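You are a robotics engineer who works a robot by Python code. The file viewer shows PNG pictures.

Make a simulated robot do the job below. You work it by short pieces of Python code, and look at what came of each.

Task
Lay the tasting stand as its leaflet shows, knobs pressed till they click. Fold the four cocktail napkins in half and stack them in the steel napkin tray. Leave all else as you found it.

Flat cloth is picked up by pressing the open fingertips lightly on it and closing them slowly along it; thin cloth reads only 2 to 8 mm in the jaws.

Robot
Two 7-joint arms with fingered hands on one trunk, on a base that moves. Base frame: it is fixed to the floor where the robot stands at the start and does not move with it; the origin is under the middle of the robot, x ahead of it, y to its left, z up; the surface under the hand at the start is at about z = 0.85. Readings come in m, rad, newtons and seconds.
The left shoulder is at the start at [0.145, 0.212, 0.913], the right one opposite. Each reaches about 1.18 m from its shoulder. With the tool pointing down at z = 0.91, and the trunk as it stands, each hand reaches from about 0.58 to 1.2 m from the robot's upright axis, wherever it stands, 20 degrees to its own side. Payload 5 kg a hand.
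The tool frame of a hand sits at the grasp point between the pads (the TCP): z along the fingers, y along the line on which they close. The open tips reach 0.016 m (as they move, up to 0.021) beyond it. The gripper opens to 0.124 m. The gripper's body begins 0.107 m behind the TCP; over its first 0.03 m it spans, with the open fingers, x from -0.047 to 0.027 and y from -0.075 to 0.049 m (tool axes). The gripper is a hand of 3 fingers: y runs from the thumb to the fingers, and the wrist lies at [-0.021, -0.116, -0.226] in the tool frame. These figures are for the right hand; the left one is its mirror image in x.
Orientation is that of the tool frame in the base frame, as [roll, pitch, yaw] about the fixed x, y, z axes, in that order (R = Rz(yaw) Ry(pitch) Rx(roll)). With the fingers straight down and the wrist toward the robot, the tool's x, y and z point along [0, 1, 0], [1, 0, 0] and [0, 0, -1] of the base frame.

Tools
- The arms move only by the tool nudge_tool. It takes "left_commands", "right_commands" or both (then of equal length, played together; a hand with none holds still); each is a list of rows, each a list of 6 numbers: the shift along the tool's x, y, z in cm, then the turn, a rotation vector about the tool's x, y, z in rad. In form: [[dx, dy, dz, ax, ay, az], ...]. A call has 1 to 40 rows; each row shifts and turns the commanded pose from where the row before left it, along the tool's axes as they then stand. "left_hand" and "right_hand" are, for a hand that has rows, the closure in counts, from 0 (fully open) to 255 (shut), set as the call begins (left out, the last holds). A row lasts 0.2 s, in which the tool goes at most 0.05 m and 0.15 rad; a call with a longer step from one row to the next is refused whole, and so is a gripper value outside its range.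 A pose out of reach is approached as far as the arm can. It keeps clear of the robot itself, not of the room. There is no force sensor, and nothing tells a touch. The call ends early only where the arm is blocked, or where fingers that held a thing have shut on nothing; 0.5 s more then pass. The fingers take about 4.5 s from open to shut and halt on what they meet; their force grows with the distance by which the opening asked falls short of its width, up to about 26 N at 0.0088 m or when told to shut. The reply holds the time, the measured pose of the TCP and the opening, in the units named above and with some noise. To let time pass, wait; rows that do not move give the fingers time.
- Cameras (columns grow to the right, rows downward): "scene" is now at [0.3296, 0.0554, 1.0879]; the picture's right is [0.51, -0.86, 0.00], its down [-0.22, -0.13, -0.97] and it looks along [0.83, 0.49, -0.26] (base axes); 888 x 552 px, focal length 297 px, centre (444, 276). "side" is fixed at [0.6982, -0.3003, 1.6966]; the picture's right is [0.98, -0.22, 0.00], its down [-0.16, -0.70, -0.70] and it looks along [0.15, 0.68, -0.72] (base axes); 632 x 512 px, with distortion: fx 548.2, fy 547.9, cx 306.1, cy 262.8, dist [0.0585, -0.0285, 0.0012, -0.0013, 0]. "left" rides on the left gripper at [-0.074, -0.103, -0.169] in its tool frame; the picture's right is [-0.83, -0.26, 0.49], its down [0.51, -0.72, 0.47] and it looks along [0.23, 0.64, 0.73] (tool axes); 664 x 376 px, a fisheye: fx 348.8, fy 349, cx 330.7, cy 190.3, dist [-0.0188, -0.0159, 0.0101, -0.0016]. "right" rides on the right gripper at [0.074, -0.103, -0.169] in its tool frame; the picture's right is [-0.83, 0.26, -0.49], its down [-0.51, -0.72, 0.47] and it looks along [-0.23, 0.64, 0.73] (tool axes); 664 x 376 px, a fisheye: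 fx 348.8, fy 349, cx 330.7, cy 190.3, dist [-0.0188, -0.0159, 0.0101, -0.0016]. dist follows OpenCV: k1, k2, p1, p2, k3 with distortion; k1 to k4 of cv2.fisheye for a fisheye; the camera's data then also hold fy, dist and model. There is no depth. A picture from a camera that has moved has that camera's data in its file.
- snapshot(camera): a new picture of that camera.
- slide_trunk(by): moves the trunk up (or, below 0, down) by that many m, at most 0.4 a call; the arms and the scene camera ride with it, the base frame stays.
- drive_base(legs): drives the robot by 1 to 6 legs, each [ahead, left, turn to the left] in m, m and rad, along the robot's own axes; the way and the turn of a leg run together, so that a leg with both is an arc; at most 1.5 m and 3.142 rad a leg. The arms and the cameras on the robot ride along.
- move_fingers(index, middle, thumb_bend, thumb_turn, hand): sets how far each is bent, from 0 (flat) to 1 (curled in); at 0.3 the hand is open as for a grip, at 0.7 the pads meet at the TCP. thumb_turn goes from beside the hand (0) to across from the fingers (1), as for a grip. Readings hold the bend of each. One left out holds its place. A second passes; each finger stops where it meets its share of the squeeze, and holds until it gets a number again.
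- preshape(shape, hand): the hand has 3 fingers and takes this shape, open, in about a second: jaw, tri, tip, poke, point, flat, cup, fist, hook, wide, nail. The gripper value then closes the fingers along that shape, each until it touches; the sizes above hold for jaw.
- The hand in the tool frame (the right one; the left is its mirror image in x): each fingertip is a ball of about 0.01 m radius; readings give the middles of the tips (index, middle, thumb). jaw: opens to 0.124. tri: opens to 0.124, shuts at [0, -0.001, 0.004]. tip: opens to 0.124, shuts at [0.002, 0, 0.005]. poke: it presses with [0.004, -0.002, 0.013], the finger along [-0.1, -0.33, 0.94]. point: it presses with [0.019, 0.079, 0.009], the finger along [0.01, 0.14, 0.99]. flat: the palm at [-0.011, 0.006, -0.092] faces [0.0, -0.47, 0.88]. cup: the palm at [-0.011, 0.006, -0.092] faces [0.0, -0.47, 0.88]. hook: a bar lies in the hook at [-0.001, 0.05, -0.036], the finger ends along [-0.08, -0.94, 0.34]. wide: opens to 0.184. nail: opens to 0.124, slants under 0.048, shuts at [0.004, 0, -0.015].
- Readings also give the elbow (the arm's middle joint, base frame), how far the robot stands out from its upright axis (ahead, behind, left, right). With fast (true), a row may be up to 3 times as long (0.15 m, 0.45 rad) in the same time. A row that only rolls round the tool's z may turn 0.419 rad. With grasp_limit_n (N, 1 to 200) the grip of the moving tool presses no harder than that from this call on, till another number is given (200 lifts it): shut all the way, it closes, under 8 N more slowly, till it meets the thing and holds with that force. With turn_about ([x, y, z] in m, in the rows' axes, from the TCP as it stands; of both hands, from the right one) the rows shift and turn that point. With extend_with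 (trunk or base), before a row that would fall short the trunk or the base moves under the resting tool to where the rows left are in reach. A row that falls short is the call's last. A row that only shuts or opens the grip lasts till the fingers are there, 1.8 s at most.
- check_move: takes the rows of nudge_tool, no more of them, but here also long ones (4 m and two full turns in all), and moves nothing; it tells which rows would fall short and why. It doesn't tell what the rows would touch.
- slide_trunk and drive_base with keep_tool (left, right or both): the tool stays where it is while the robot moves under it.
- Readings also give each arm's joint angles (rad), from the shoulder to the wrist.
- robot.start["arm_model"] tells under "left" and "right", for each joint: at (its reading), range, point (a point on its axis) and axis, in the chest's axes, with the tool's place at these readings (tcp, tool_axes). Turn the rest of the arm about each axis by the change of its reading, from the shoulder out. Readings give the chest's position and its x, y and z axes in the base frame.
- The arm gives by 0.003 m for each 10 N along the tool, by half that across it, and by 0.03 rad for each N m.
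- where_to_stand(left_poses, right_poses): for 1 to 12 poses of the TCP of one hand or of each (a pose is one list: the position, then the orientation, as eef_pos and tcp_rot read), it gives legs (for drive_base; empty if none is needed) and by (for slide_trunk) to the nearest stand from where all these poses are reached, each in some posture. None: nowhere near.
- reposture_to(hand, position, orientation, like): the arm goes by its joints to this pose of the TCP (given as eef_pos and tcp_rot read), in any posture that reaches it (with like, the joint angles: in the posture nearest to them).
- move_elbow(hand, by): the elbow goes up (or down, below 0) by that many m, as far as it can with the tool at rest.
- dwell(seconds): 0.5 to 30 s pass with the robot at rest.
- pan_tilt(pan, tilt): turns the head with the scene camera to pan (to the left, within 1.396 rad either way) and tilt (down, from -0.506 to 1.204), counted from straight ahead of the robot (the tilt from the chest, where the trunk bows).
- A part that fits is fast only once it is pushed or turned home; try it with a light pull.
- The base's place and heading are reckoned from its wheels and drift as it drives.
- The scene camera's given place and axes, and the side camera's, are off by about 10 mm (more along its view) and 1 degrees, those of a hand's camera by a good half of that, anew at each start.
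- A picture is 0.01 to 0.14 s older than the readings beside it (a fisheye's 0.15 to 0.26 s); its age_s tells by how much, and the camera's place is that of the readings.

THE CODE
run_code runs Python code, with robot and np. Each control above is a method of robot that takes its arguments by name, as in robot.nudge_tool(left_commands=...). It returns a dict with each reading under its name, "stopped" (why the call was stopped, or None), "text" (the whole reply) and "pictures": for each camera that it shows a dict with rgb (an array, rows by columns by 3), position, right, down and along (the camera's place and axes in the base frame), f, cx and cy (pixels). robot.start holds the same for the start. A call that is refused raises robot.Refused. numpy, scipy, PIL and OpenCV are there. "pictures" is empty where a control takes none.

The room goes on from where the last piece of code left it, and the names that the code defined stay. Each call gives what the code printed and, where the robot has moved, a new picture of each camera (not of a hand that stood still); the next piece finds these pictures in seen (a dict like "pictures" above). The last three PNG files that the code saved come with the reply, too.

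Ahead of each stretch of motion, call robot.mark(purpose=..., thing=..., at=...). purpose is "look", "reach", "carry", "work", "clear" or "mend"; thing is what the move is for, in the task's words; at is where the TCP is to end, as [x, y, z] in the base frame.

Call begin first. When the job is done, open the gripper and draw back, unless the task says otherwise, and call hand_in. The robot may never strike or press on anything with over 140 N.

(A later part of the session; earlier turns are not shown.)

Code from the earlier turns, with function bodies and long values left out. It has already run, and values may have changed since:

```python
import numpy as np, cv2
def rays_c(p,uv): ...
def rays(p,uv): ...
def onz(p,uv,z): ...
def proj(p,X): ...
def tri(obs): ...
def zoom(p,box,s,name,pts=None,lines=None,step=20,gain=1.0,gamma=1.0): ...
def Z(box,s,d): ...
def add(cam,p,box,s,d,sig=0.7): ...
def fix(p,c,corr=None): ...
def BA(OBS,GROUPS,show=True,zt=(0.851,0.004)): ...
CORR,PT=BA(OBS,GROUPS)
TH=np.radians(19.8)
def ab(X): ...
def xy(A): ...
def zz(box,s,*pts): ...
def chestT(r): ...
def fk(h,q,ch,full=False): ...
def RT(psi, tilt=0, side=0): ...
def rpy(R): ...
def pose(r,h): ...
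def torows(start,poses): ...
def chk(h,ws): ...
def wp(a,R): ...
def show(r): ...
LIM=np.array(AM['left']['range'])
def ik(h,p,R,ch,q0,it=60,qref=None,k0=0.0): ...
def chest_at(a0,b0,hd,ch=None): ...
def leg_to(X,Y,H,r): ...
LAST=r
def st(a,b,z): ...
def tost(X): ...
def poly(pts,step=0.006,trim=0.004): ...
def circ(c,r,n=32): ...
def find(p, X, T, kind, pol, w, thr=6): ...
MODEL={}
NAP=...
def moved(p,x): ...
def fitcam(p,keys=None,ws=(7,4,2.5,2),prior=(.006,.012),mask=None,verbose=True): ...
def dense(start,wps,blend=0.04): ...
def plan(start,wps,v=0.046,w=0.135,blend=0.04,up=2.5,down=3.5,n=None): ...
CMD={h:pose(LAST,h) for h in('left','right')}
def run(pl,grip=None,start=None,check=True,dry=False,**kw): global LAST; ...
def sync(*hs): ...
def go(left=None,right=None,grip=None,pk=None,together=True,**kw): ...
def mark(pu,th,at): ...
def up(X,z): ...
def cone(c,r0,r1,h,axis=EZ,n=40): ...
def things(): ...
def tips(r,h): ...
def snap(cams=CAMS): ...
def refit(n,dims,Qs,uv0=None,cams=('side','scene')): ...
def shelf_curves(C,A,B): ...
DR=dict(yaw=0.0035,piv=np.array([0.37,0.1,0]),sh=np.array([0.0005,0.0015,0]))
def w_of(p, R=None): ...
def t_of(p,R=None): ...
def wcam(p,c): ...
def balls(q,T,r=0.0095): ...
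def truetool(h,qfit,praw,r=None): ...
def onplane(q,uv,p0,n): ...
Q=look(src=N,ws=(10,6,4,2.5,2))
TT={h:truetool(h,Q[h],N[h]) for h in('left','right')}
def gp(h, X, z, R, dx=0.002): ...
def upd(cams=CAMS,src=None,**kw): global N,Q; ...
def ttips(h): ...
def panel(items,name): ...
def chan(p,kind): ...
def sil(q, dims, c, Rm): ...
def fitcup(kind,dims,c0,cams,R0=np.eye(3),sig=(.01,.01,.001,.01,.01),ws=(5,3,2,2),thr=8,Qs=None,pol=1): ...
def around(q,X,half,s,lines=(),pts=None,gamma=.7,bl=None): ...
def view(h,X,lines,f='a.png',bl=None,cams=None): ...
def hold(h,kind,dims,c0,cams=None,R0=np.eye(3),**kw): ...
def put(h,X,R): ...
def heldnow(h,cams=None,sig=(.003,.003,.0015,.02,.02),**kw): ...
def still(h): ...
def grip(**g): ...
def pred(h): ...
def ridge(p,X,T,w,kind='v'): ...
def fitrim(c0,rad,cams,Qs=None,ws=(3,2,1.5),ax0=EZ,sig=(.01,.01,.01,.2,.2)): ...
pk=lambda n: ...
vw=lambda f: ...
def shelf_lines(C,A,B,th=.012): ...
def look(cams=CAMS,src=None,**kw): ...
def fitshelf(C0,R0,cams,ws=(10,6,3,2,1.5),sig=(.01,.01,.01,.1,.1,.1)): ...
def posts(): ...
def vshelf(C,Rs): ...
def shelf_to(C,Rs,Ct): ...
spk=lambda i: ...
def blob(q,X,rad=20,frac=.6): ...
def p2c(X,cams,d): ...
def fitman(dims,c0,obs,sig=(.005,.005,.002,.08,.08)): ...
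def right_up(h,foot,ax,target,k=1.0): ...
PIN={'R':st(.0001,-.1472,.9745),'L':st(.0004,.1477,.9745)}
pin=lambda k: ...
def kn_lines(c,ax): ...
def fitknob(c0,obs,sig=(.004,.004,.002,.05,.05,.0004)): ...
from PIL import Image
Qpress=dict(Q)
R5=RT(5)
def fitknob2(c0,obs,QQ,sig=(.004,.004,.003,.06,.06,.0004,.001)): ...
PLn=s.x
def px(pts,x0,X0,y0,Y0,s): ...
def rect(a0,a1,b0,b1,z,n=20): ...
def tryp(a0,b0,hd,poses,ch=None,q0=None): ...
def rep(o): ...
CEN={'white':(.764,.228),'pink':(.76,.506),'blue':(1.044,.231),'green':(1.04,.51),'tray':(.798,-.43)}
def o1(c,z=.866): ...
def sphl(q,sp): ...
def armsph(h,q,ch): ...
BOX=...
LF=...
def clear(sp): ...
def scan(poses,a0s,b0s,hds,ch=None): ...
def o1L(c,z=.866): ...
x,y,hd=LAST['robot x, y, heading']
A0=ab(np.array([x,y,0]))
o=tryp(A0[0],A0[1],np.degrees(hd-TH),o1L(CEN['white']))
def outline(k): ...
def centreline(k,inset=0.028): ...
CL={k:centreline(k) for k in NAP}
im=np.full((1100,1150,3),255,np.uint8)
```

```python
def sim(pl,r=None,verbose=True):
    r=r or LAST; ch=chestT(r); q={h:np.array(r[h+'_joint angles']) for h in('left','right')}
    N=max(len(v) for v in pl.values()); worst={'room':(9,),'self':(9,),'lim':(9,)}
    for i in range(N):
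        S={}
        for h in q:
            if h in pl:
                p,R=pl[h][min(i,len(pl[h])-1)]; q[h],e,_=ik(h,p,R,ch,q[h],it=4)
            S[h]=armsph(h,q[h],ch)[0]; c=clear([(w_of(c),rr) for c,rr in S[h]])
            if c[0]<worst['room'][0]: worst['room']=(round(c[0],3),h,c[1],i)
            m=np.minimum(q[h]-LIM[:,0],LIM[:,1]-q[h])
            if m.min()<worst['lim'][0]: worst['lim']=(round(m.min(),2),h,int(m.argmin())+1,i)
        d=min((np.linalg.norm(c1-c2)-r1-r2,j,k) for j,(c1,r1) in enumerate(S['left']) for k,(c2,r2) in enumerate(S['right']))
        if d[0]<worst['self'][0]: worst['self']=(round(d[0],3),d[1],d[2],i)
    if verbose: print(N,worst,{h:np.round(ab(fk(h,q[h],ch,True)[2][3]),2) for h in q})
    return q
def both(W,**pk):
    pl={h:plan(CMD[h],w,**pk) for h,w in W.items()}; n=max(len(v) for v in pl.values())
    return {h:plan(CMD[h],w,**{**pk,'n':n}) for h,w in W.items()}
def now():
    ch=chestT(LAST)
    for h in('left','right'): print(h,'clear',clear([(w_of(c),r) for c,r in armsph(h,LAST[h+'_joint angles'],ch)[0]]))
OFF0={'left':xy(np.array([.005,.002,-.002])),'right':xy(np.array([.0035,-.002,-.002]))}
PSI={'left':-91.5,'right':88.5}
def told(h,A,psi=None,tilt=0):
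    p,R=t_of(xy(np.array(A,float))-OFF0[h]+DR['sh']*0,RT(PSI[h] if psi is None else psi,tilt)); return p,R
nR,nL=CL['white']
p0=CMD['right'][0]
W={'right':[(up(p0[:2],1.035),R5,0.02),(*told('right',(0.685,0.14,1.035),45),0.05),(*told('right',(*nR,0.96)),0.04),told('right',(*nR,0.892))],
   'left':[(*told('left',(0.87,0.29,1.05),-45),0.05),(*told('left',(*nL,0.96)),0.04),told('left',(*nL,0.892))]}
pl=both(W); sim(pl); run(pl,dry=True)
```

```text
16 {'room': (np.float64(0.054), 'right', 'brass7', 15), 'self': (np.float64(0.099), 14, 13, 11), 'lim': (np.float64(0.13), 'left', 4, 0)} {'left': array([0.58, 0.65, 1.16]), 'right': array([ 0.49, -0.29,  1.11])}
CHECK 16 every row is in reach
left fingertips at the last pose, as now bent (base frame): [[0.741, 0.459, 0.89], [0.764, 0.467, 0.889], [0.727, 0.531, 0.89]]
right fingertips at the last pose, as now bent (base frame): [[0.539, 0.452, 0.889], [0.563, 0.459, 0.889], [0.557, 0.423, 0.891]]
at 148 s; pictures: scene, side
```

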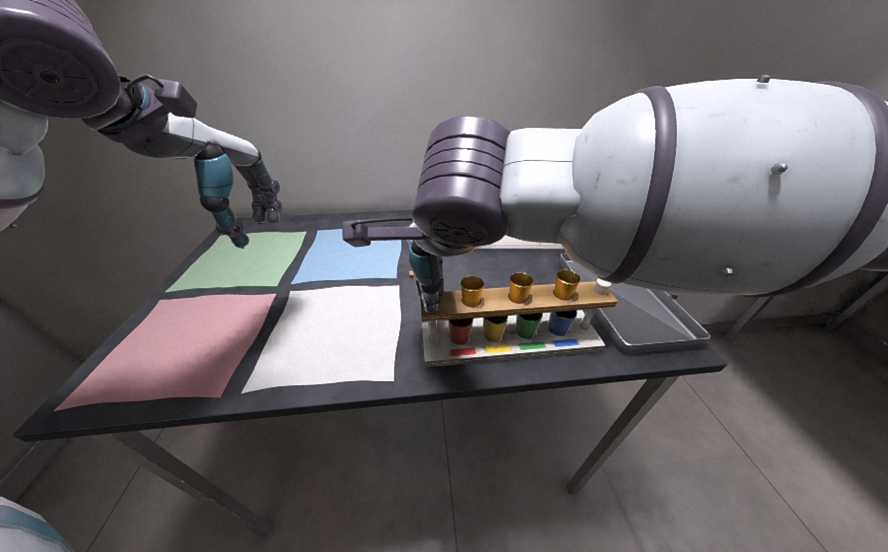

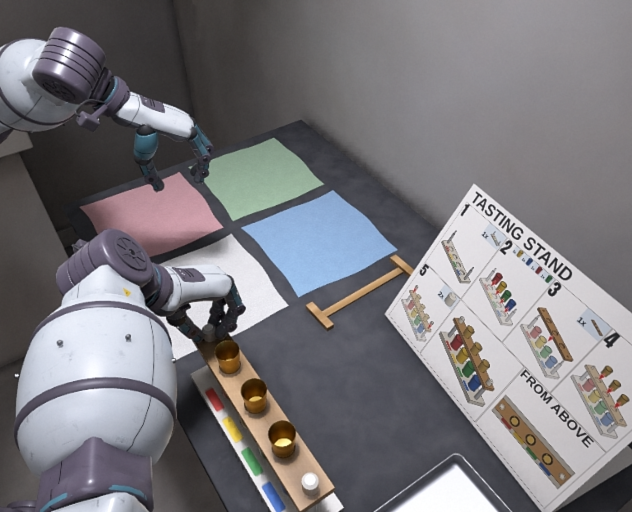

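```python
mark('clear','second knob',up(CMD['right'][0][:2],1.035))
r=grip(right=150,lim=15)
mark('reach','white napkin',told('right',(*nR,0.864))[0])
r=run(pl,grip={'left':150,'right':150},grasp_limit_n=15)
now()
upd(ws=(8,5,3,2))
for h in('left','right'): print(h,np.round(ab(ttips(h)),4))
Xl=up(PLn[:2],0.97)
cs=up(PLn[:2],0.9613); Ls=cone(cs,.0111,.0111,.019)+cone(cs+[0,0,.0225],.0076,.0076,0)[:1]
cs=up(PIN['R'][:2],0.9613); Ls+=cone(cs,.0111,.0111,.019)+cone(cs+[0,0,.0225],.0076,.0076,0)[:1]
panel([around(Q['side'],Xl,16,19,Ls),around(Q['side'],up(PIN['R'][:2],.97),16,19,Ls),around(Q['scene'],Xl,16,19,Ls)],'c.png')
```

```text
right n 1 t 149.6 at [0.6973 0.0373 0.9866] err mm [1.6 0.8 0.6] rot [ 0.004  0.006 -0.004] gap 0.0506 elbow [ 0.41 -0.4   1.23] q [2.257, 0.22, -1.588, 2.059, 1.082, -1.288, 1.267]
right [[0.0093, 0.0348, 0.0048], [-0.016, 0.0345, 0.0049], [0.0005, -0.0358, 0.0028]]
right n 16 t 153.1 at [0.6692 0.2268 0.894 ] err mm [2.5 0.9 0. ] rot [-0.002  0.002 -0.005] gap 0.0508 elbow [ 0.49 -0.29  1.11] q [2.005, -0.073, -1.567, 1.705, 1.702, -1.0, -0.421]
left n 16 t 153.1 at [0.8629 0.2159 0.8936] err mm [ 0.2 -0.3 -0.4] rot [ 0.001 -0.004 -0.002] gap 0.051 elbow [0.58 0.65 1.16] q [-0.302, 1.553, 0.761, 1.887, 2.004, -1.016, -0.866]
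left clear (np.float64(0.1317692972246078), 'stand16')
right clear (np.float64(0.05380042427095093), 'brass7')
scene fit n 393 inl 384 med 0.19 x [ 0.0019 -0.0003 -0.0001  0.0032 -0.0008  0.0012]
left fit n 81 inl 80 med 0.17 x [ 0.0035  0.0027  0.0007  0.0101  0.0039 -0.0017]
right fit n 76 inl 72 med 0.16 x [ 0.0045 -0.0029 -0.0001 -0.0042  0.0056 -0.0027]
left true [0.8671 0.2219 0.8931] off mm [ 4.1  6.  -0.5] rot [0.0108 0.0002 0.0018]
right true [0.6716 0.2242 0.8932] off mm [ 2.4 -2.6 -0.8] rot [-0.002   0.0067  0.0008]
left [[0.8574 0.1869 0.889 ]
 [0.8803 0.1863 0.8883]
 [0.8681 0.2588 0.8897]]
right [[0.6635 0.2593 0.8884]
 [0.6888 0.2581 0.8881]
 [0.6699 0.1885 0.8906]]
at 153 s; pictures: scene, right, left, side, c.png
```

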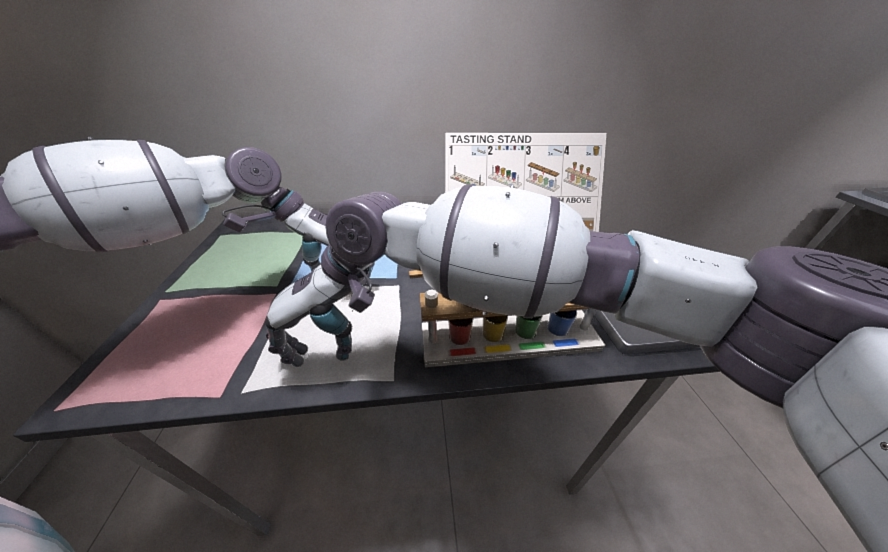

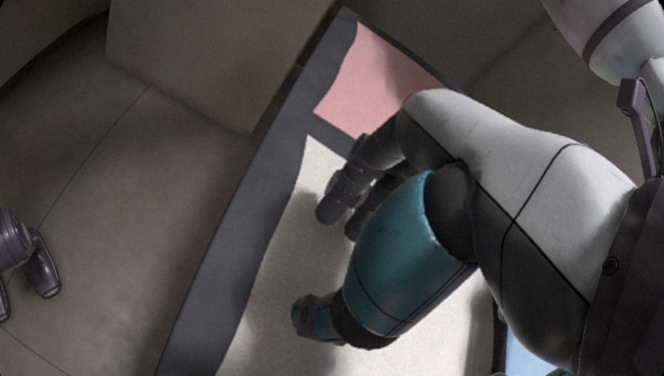

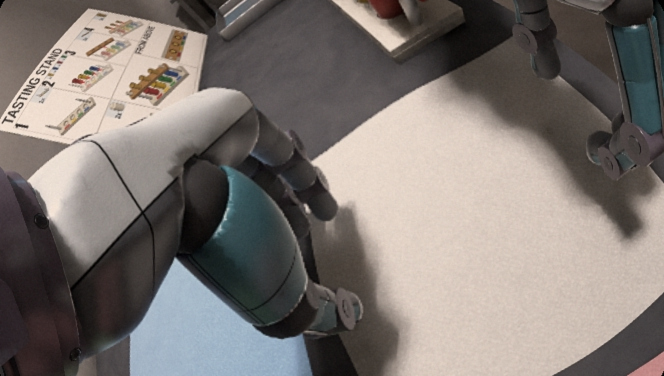

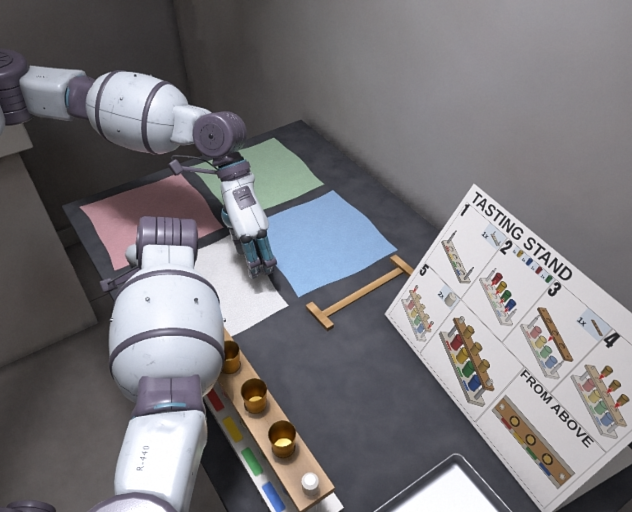

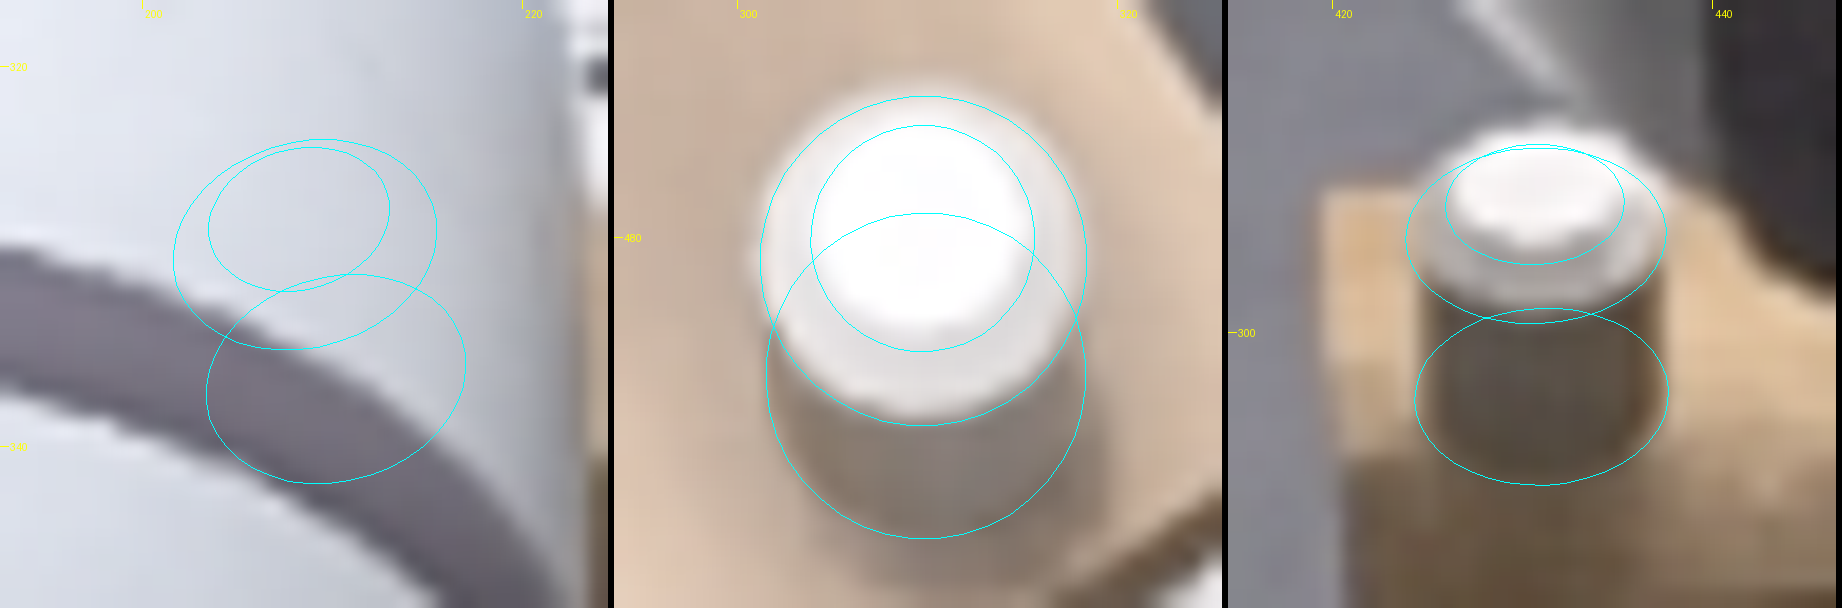

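```python
TILT={'left':2.0,'right':1.3}
def aim(h,A,R=None):
    # command that brings the true TCP to A, from the latest camera fit
    return CMD[h][0]+(xy(np.array(A,float))-TT[h][0]),(R if R is not None else CMD[h][1])
E0={h:pose(LAST,h)[0]-CMD[h][0] for h in('left','right')}
W={h:[aim(h,(*n,0.8625),told(h,(*n,0.8625),tilt=TILT[h])[1])] for h,n in(('left',nL),('right',nR))}
pl=both(W,v=0.012,down=4)
r=run(pl)
now()
for h in('left','right'): print(h,'press mm',round((pose(r,h)[0]-CMD[h][0]-E0[h])[2]*1e3,1),r[h+'_fingertips'])
upd(ws=(8,5,3,2))
for h in('left','right'): print(h,np.round(ab(ttips(h)),4))
```

```text
left n 6 t 154.8 at [0.8638 0.215  0.8696] err mm [ 0.2 -0.4  6.2] rot [ 0.017 -0.005  0.   ] gap 0.052 elbow [0.59 0.65 1.16] q [-0.325, 1.56, 0.721, 1.871, 2.033, -0.951, -0.918]
right n 6 t 154.8 at [0.6667 0.2282 0.8673] err mm [1.3 0.3 4. ] rot [-0.01  -0.002 -0.005] gap 0.051 elbow [ 0.48 -0.29  1.09] q [1.962, -0.068, -1.59, 1.703, 1.667, -0.974, -0.435]
left clear (np.float64(0.1329830120525892), 'stand16')
right clear (np.float64(0.033816907968469076), 'brass7')
left press mm 6.6 [[-0.0086, 0.0353, 0.0037], [0.0143, 0.0352, 0.0045], [-0.0001, -0.0369, 0.0039]]
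right press mm 4.0 [[0.0093, 0.0348, 0.0048], [-0.016, 0.0345, 0.0049], [0.0005, -0.0358, 0.0028]]
scene fit n 361 inl 354 med 0.19 x [ 0.002  -0.0003 -0.0001  0.0032 -0.001   0.0014]
left fit n 60 inl 60 med 0.17 x [ 0.0033  0.0027 -0.0007  0.0107  0.0047 -0.0022]
right fit n 81 inl 79 med 0.17 x [ 0.0031 -0.002  -0.0021 -0.0005  0.0025 -0.0027]
left true [0.8675 0.2213 0.8675] off mm [ 3.7  6.2 -2.1] rot [0.0117 0.0008 0.0013]
right true [0.6689 0.2273 0.8651] off mm [ 2.2 -0.9 -2.2] rot [0.0004 0.0025 0.0008]
left [[0.858  0.1862 0.864 ]
 [0.8809 0.1856 0.8633]
 [0.8685 0.2581 0.8634]]
right [[0.6608 0.2624 0.8607]
 [0.686  0.2613 0.8606]
 [0.6671 0.1916 0.8618]]
at 155 s; pictures: scene, right, left, side
```

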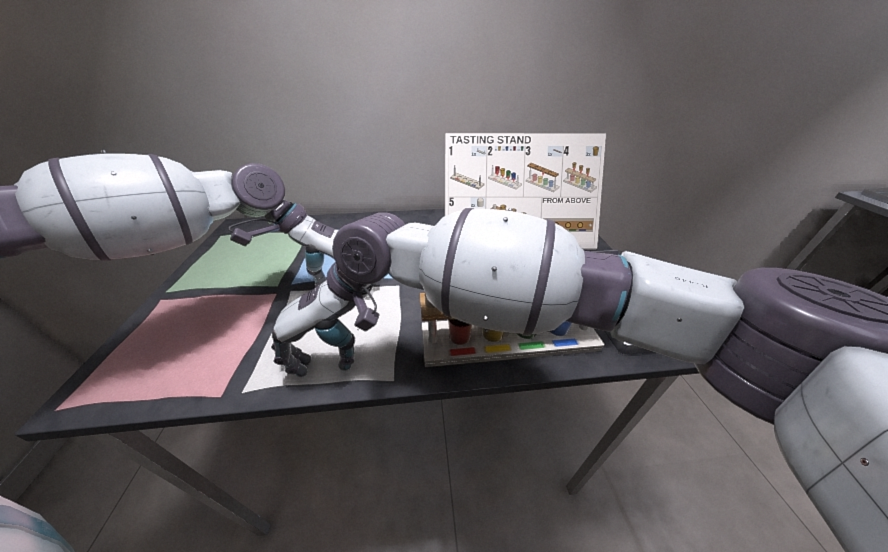

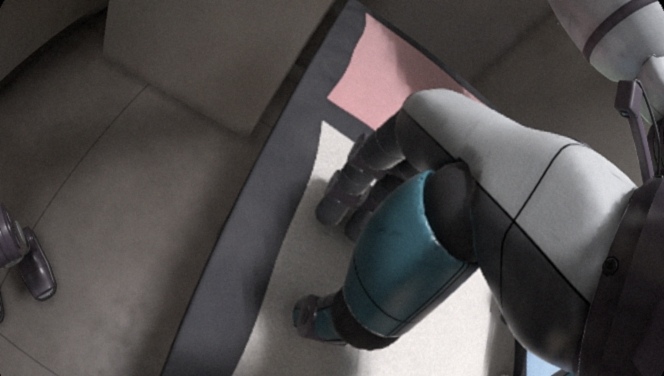

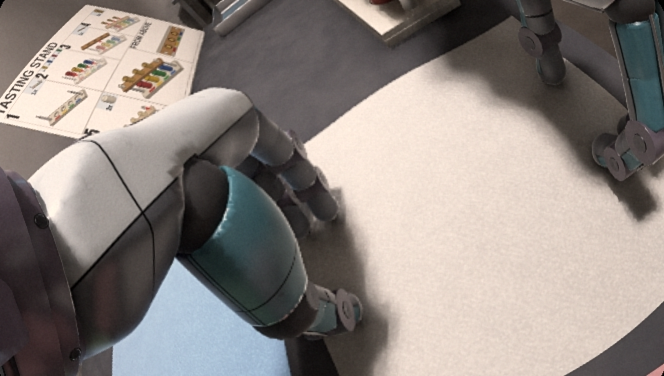

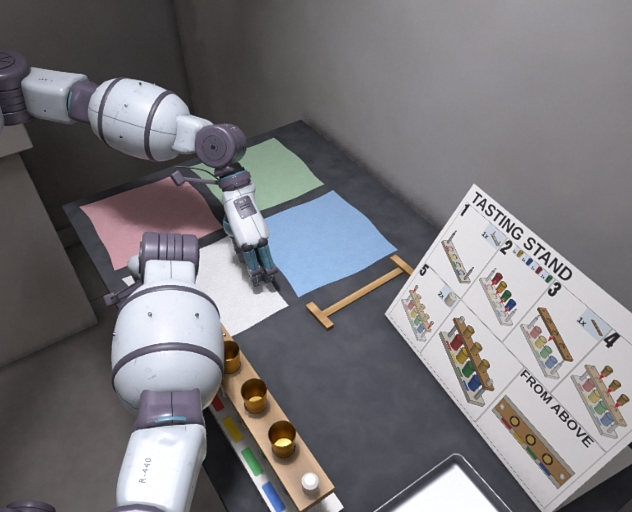

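```python
TILT={'left':1.0,'right':0.8}
mark('work','white napkin: pinch the centre line',CMD['right'][0])
pl={'left':[(CMD['left'][0]+[0,0,0.0038],told('left',(*nL,0.86),tilt=TILT['left'])[1])],'right':[(CMD['right'][0]+[0,0,0.0012],told('right',(*nR,0.86),tilt=TILT['right'])[1])]}
r=run(pl,check=False)
for h in('left','right'): print(h,'press mm',round((pose(r,h)[0]-CMD[h][0]-E0[h])[2]*1e3,1))
r=grip(left=255,right=255,lim=20)
for h in('left','right'): print(h,'press mm',round((pose(r,h)[0]-CMD[h][0]-E0[h])[2]*1e3,1))
```

```text
left n 1 t 155.5 at [0.8638 0.2163 0.8692] err mm [0.2 0.8 2. ] rot [ 0.005 -0.005 -0.002] gap 0.0472 elbow [0.59 0.65 1.16] q [-0.323, 1.56, 0.721, 1.874, 2.025, -0.955, -0.911]
right n 1 t 155.5 at [0.6676 0.2289 0.8677] err mm [2.2 1.1 3.2] rot [-0.003  0.    -0.005] gap 0.0516 elbow [ 0.48 -0.28  1.09] q [1.963, -0.068, -1.59, 1.702, 1.669, -0.976, -0.435]
left press mm 2.4
right press mm 3.2
left n 1 t 157.2 at [0.8638 0.2166 0.8704] err mm [0.2 1.2 3.2] rot [-0.    -0.004  0.   ] gap 0.0012 elbow [0.59 0.65 1.16] q [-0.319, 1.557, 0.721, 1.873, 2.028, -0.956, -0.913]
right n 1 t 157.2 at [0.6676 0.2281 0.8679] err mm [2.2 0.3 3.4] rot [-0.008  0.    -0.005] gap 0.0196 elbow [ 0.49 -0.29  1.09] q [1.965, -0.068, -1.59, 1.703, 1.667, -0.979, -0.431]
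STOPPED stopped in row 1 (left hand): the held thing left the tool; the commanded pose is now the measured one
left [[-0.0092, 0.012, 0.0041], [0.015, 0.0124, 0.0053], [0.0007, -0.0132, 0.0056]]
right [[0.0091, 0.0137, 0.0043], [-0.0158, 0.0119, 0.0049], [0.0006, -0.0293, 0.003]]
left press mm 3.6
right press mm 3.4
at 157 s; pictures: scene, right, left, side
```

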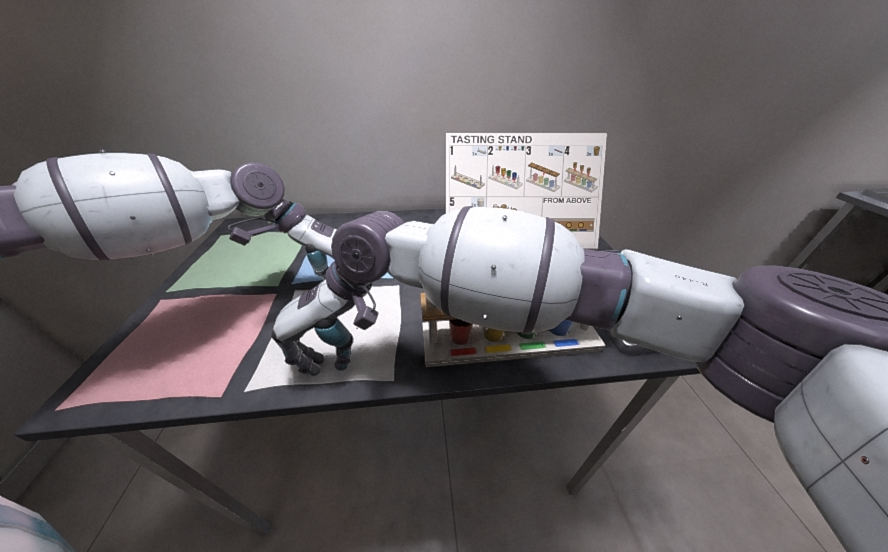

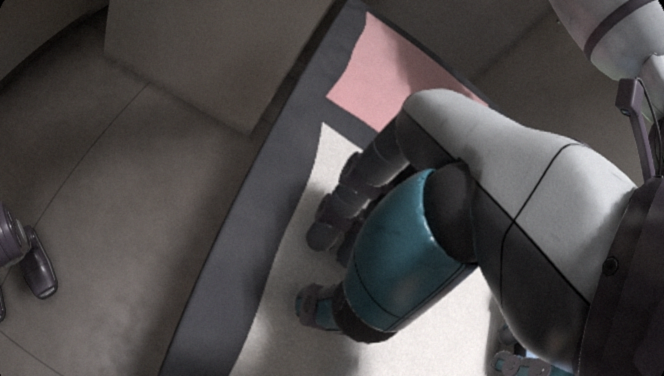

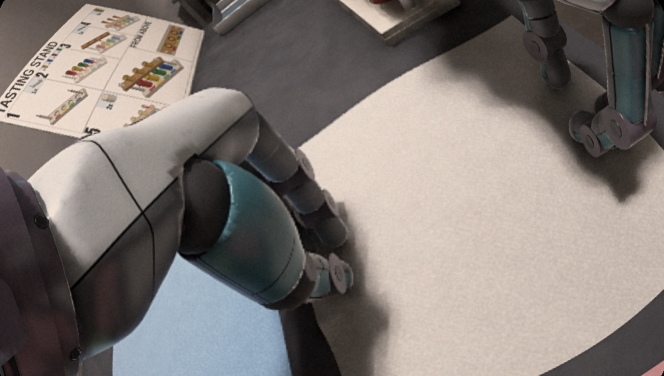

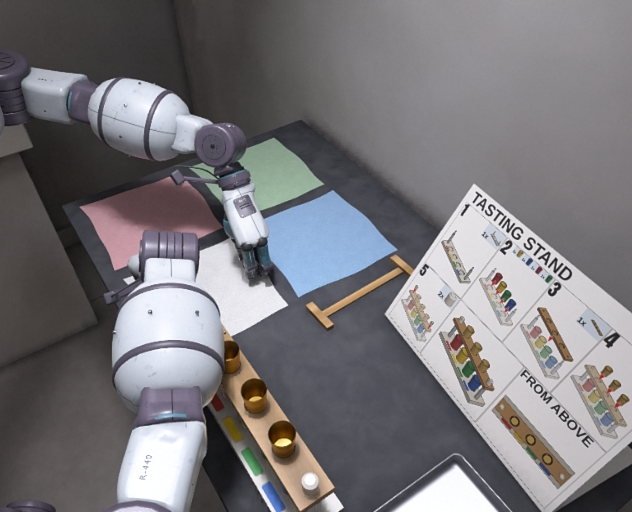

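```python
Qb=dict(Q); sync()
upd(ws=(8,5,3,2))
print(LAST['text'][:1200])
Lw=[MODEL['nwhite'][0]]
panel([zoom(Qb['left'],(270,130,420,376),4,'/tmp/t.bmp',lines=[proj(Qb['left'],Lw[0])],gamma=1.0),zoom(Q['left'],(270,130,420,376),4,'/tmp/t.bmp',lines=[proj(Q['left'],Lw[0])],gamma=1.0),zoom(Q['left'],(500,0,664,246),4,'/tmp/t.bmp',gamma=1.0)],'a.png')
panel([zoom(Qb['right'],(220,110,400,376),4,'/tmp/t.bmp',lines=[proj(Qb['right'],Lw[0])],gamma=.8),zoom(Q['right'],(220,110,400,376),4,'/tmp/t.bmp',lines=[proj(Q['right'],Lw[0])],gamma=.8)],'b.png')
panel([zoom(Q['scene'],(230,270,410,400),6,'/tmp/t.bmp',lines=[proj(Q['scene'],Lw[0])]),zoom(Q['side'],(190,220,310,350),6,'/tmp/t.bmp',lines=[proj(Q['side'],Lw[0])])],'c.png')
```

```text
scene fit n 353 inl 348 med 0.24 x [ 0.0024 -0.0006 -0.0002  0.0034 -0.0005  0.0016]
left fit n 55 inl 54 med 0.11 x [ 0.0075 -0.0024  0.0016  0.0271  0.0122 -0.0093]
right fit n 67 inl 66 med 0.13 x [ 0.001   0.0123 -0.0112  0.004   0.0085 -0.0011]
left true [0.8688 0.2191 0.8686] off mm [ 5.   2.6 -1.8] rot [ 0.0296  0.0022 -0.0058]
right true [0.6718 0.2427 0.8569] off mm [  4.1  14.6 -11. ] rot [0.0066 0.0066 0.0024]
t: 157.2
left_eef_pos: [0.7394, 0.4964, 0.8704]
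left_tcp_rot: [3.124, -0.004, 0.316]
left_finger_gap: 0.0012
left_shape: jaw
left_bend: [0.68, 0.69, 0.71, 1.0]
left_fingertips: [[-0.0092, 0.012, 0.0041], [0.015, 0.0124, 0.0053], [0.0007, -0.0132, 0.0056]]
left_joint angles: [-0.319, 1.557, 0.721, 1.873, 2.028, -0.956, -0.913]
left_elbow: [0.3301, 0.8111, 1.16]
right_eef_pos: [0.5509, 0.4408, 0.8679]
right_tcp_rot: [3.136, 0.0, -2.831]
right_finger_gap: 0.0196
right_shape: jaw
right_bend: [0.68, 0.68, 0.58, 1.0]
right_fingertips: [[0.0091, 0.0137, 0.0043], [-0.0158, 0.0119, 0.0049], [0.0006, -0.0293, 0.003]]
right_joint angles: [1.965, -0.068, -1.59, 1.703, 1.667, -0.979, -0.431]
right_elbow: [0.5529, -0.1039, 1.092]
left joints allow a turn about the tool's z of: [2.618, -3.316]
right joints allow a turn about the tool's z of: [2.443, -1.396]
trunk travel left (down, up): [-0.363, 0.201]
robot x, y, heading: [0.0516, 0.1711, -0.239]
stands out: [0.64, 0.28, 0.77, 0.28]
chest position: [0.1154, 0.1529, 1.1799]
chest axes: [[0.824, -0.2062, -0.5277], [0.2427, 0.9701, -0.0001], [0.5119, -0.128, 0.8494]]
head pan, tilt: [0.501, 0.682]
stopped in row 1 (left hand): the held thing left t
at 158 s; pictures: a.png, b.png, c.png
```

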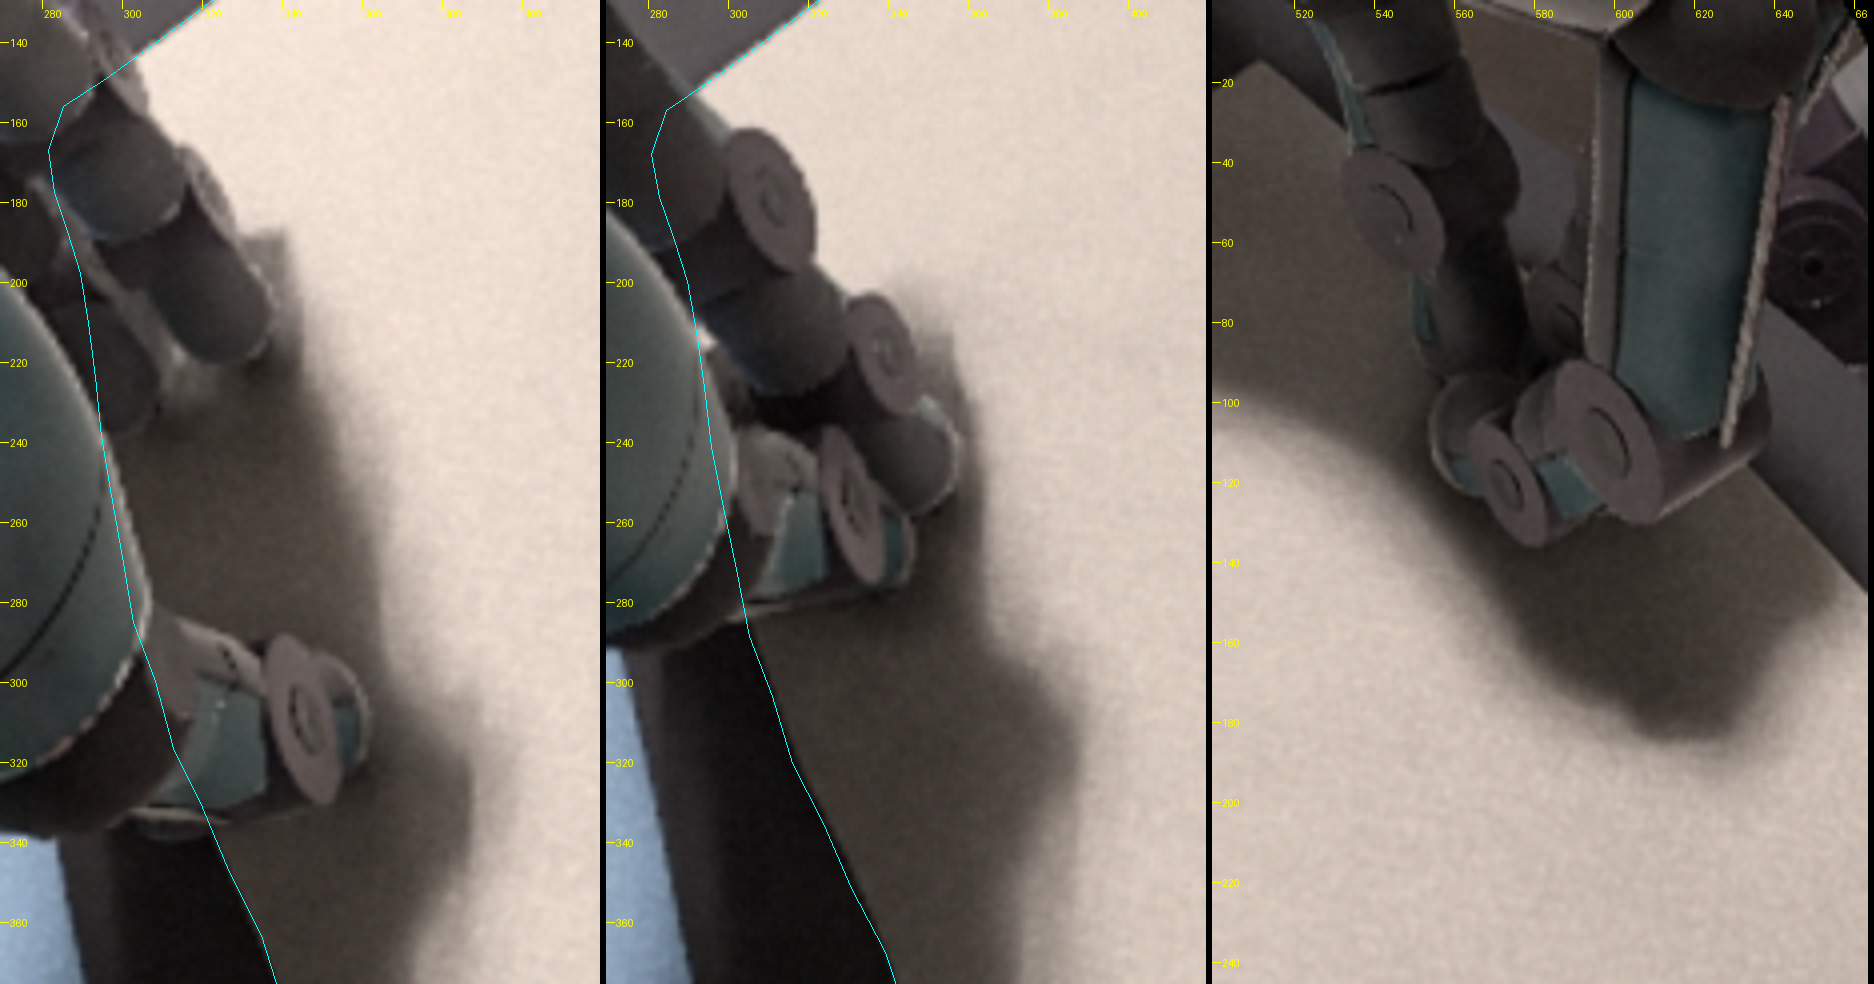

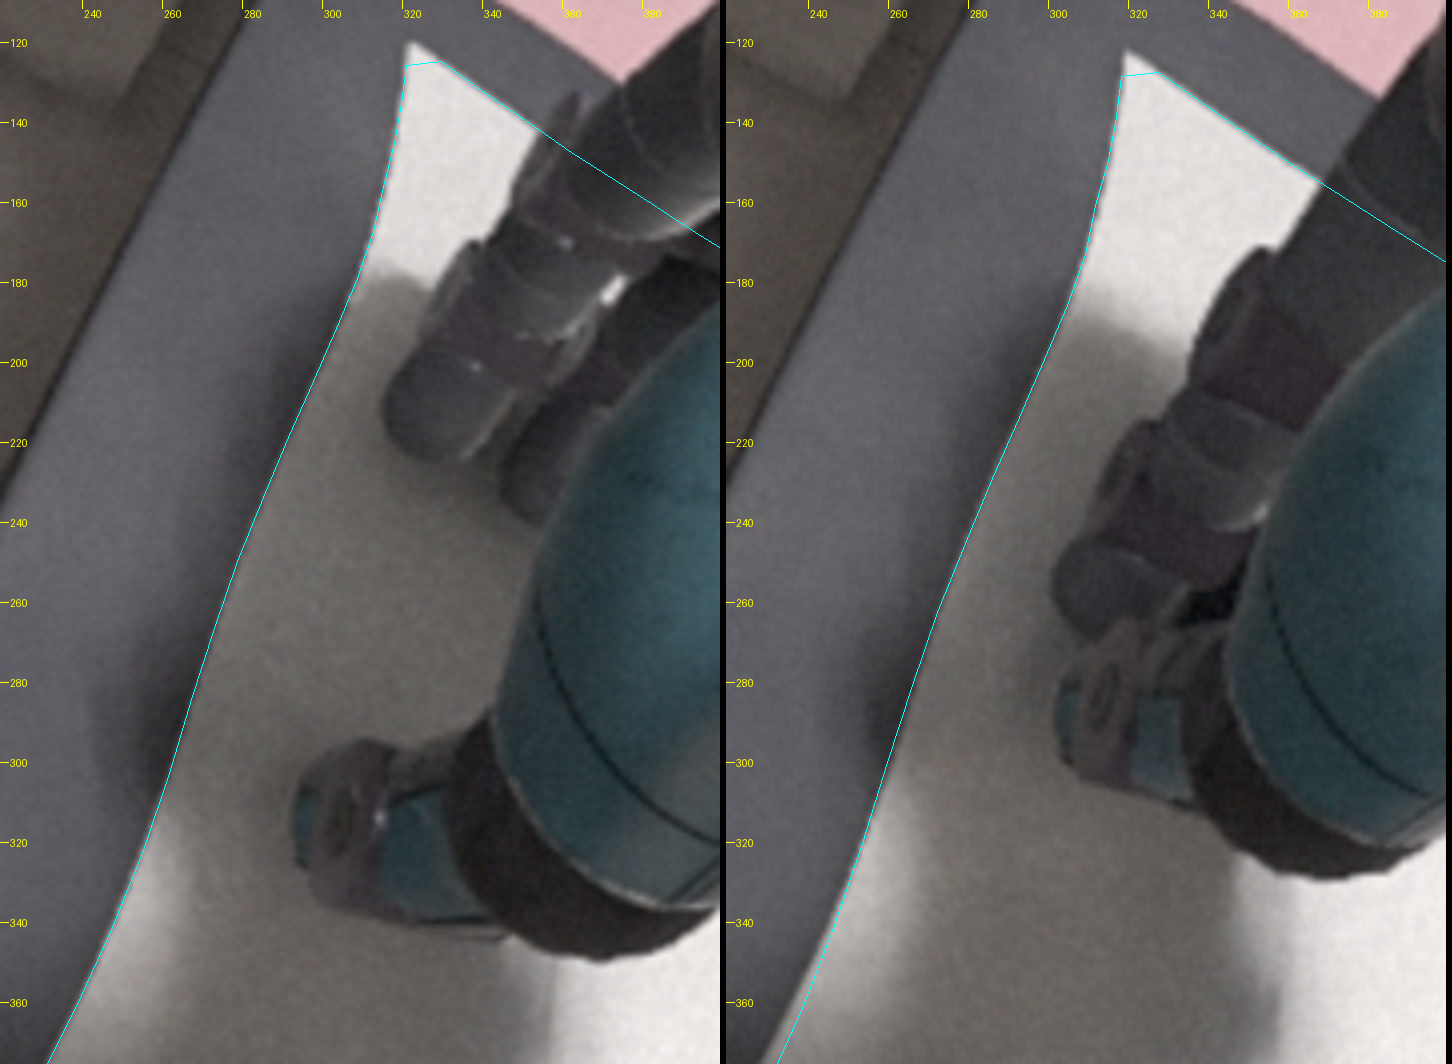

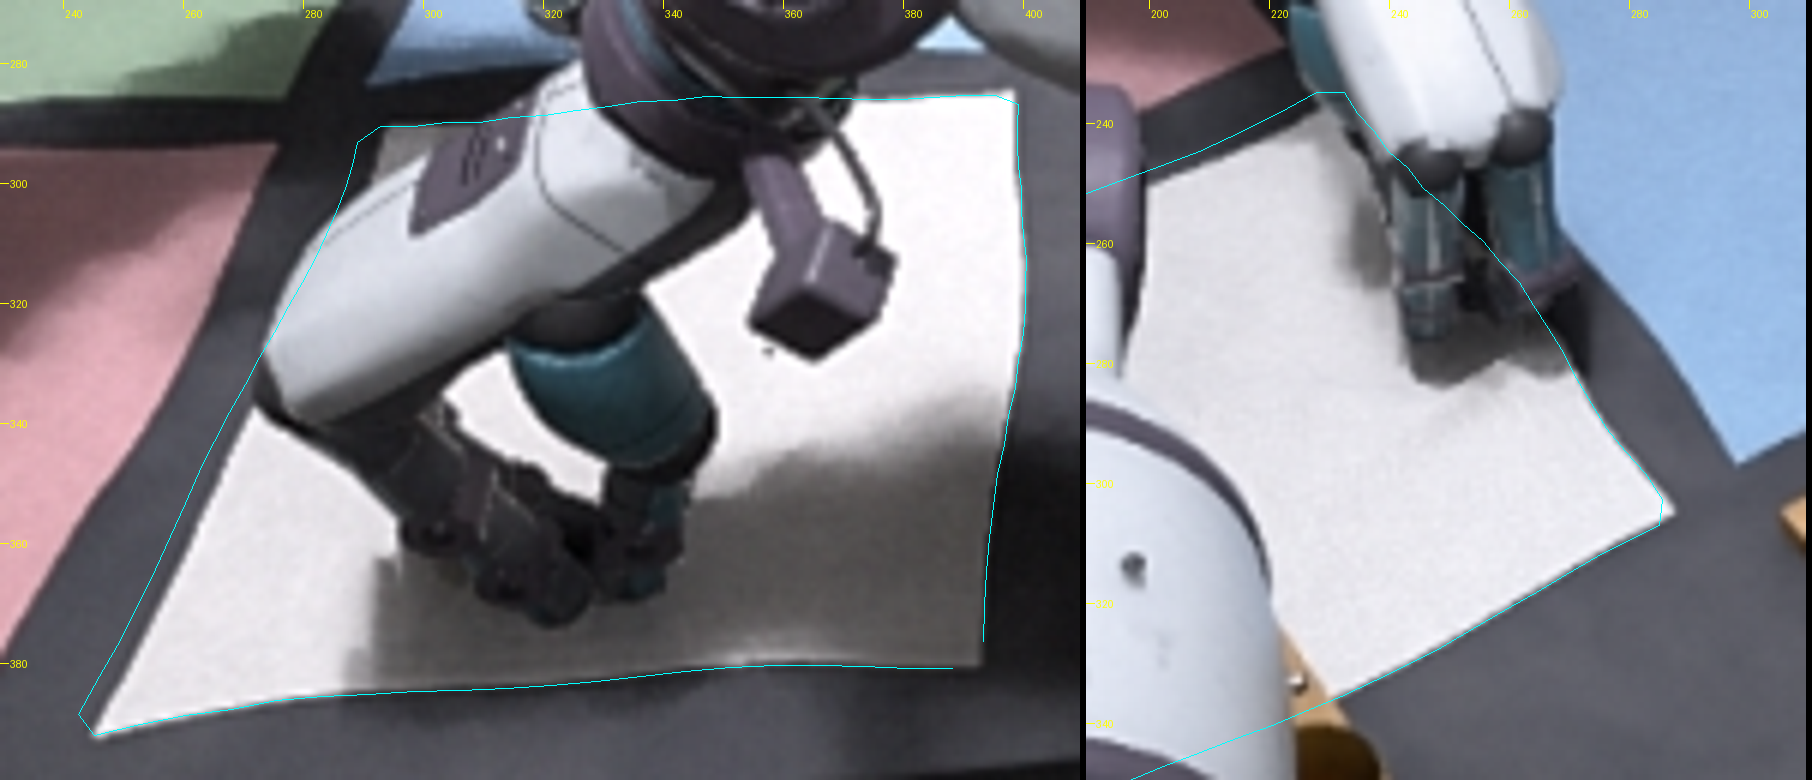

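```python
from scipy.ndimage import gaussian_filter
def enh(q,box,s,lo,hi,sg=1.2):
    g=gaussian_filter(q['rgb'].astype(float).mean(2),sg); m=np.percentile(g[box[1]:box[3],box[0]:box[2]],90)
    im=(np.clip((g/m-lo)/(hi-lo),0,1)*255).astype(np.uint8)
    return Image.fromarray(np.dstack([im]*3)).crop(box).resize((int((box[2]-box[0])*s),int((box[3]-box[1])*s)),Image.BICUBIC)
panel([enh(Qb['left'],(290,0,664,376),2.5,.88,1.04),enh(Q['left'],(290,0,664,376),2.5,.88,1.04)],'a.png')
panel([enh(Qb['side'],(190,220,310,350),7,.9,1.03,.7),enh(Q['side'],(190,220,310,350),7,.9,1.03,.7)],'b.png')
panel([enh(Qpress['scene'],(40,215,420,420),5,.45,1.1,.7)],'c.png')
```

```text
at 158 s; pictures: a.png, b.png, c.png
```

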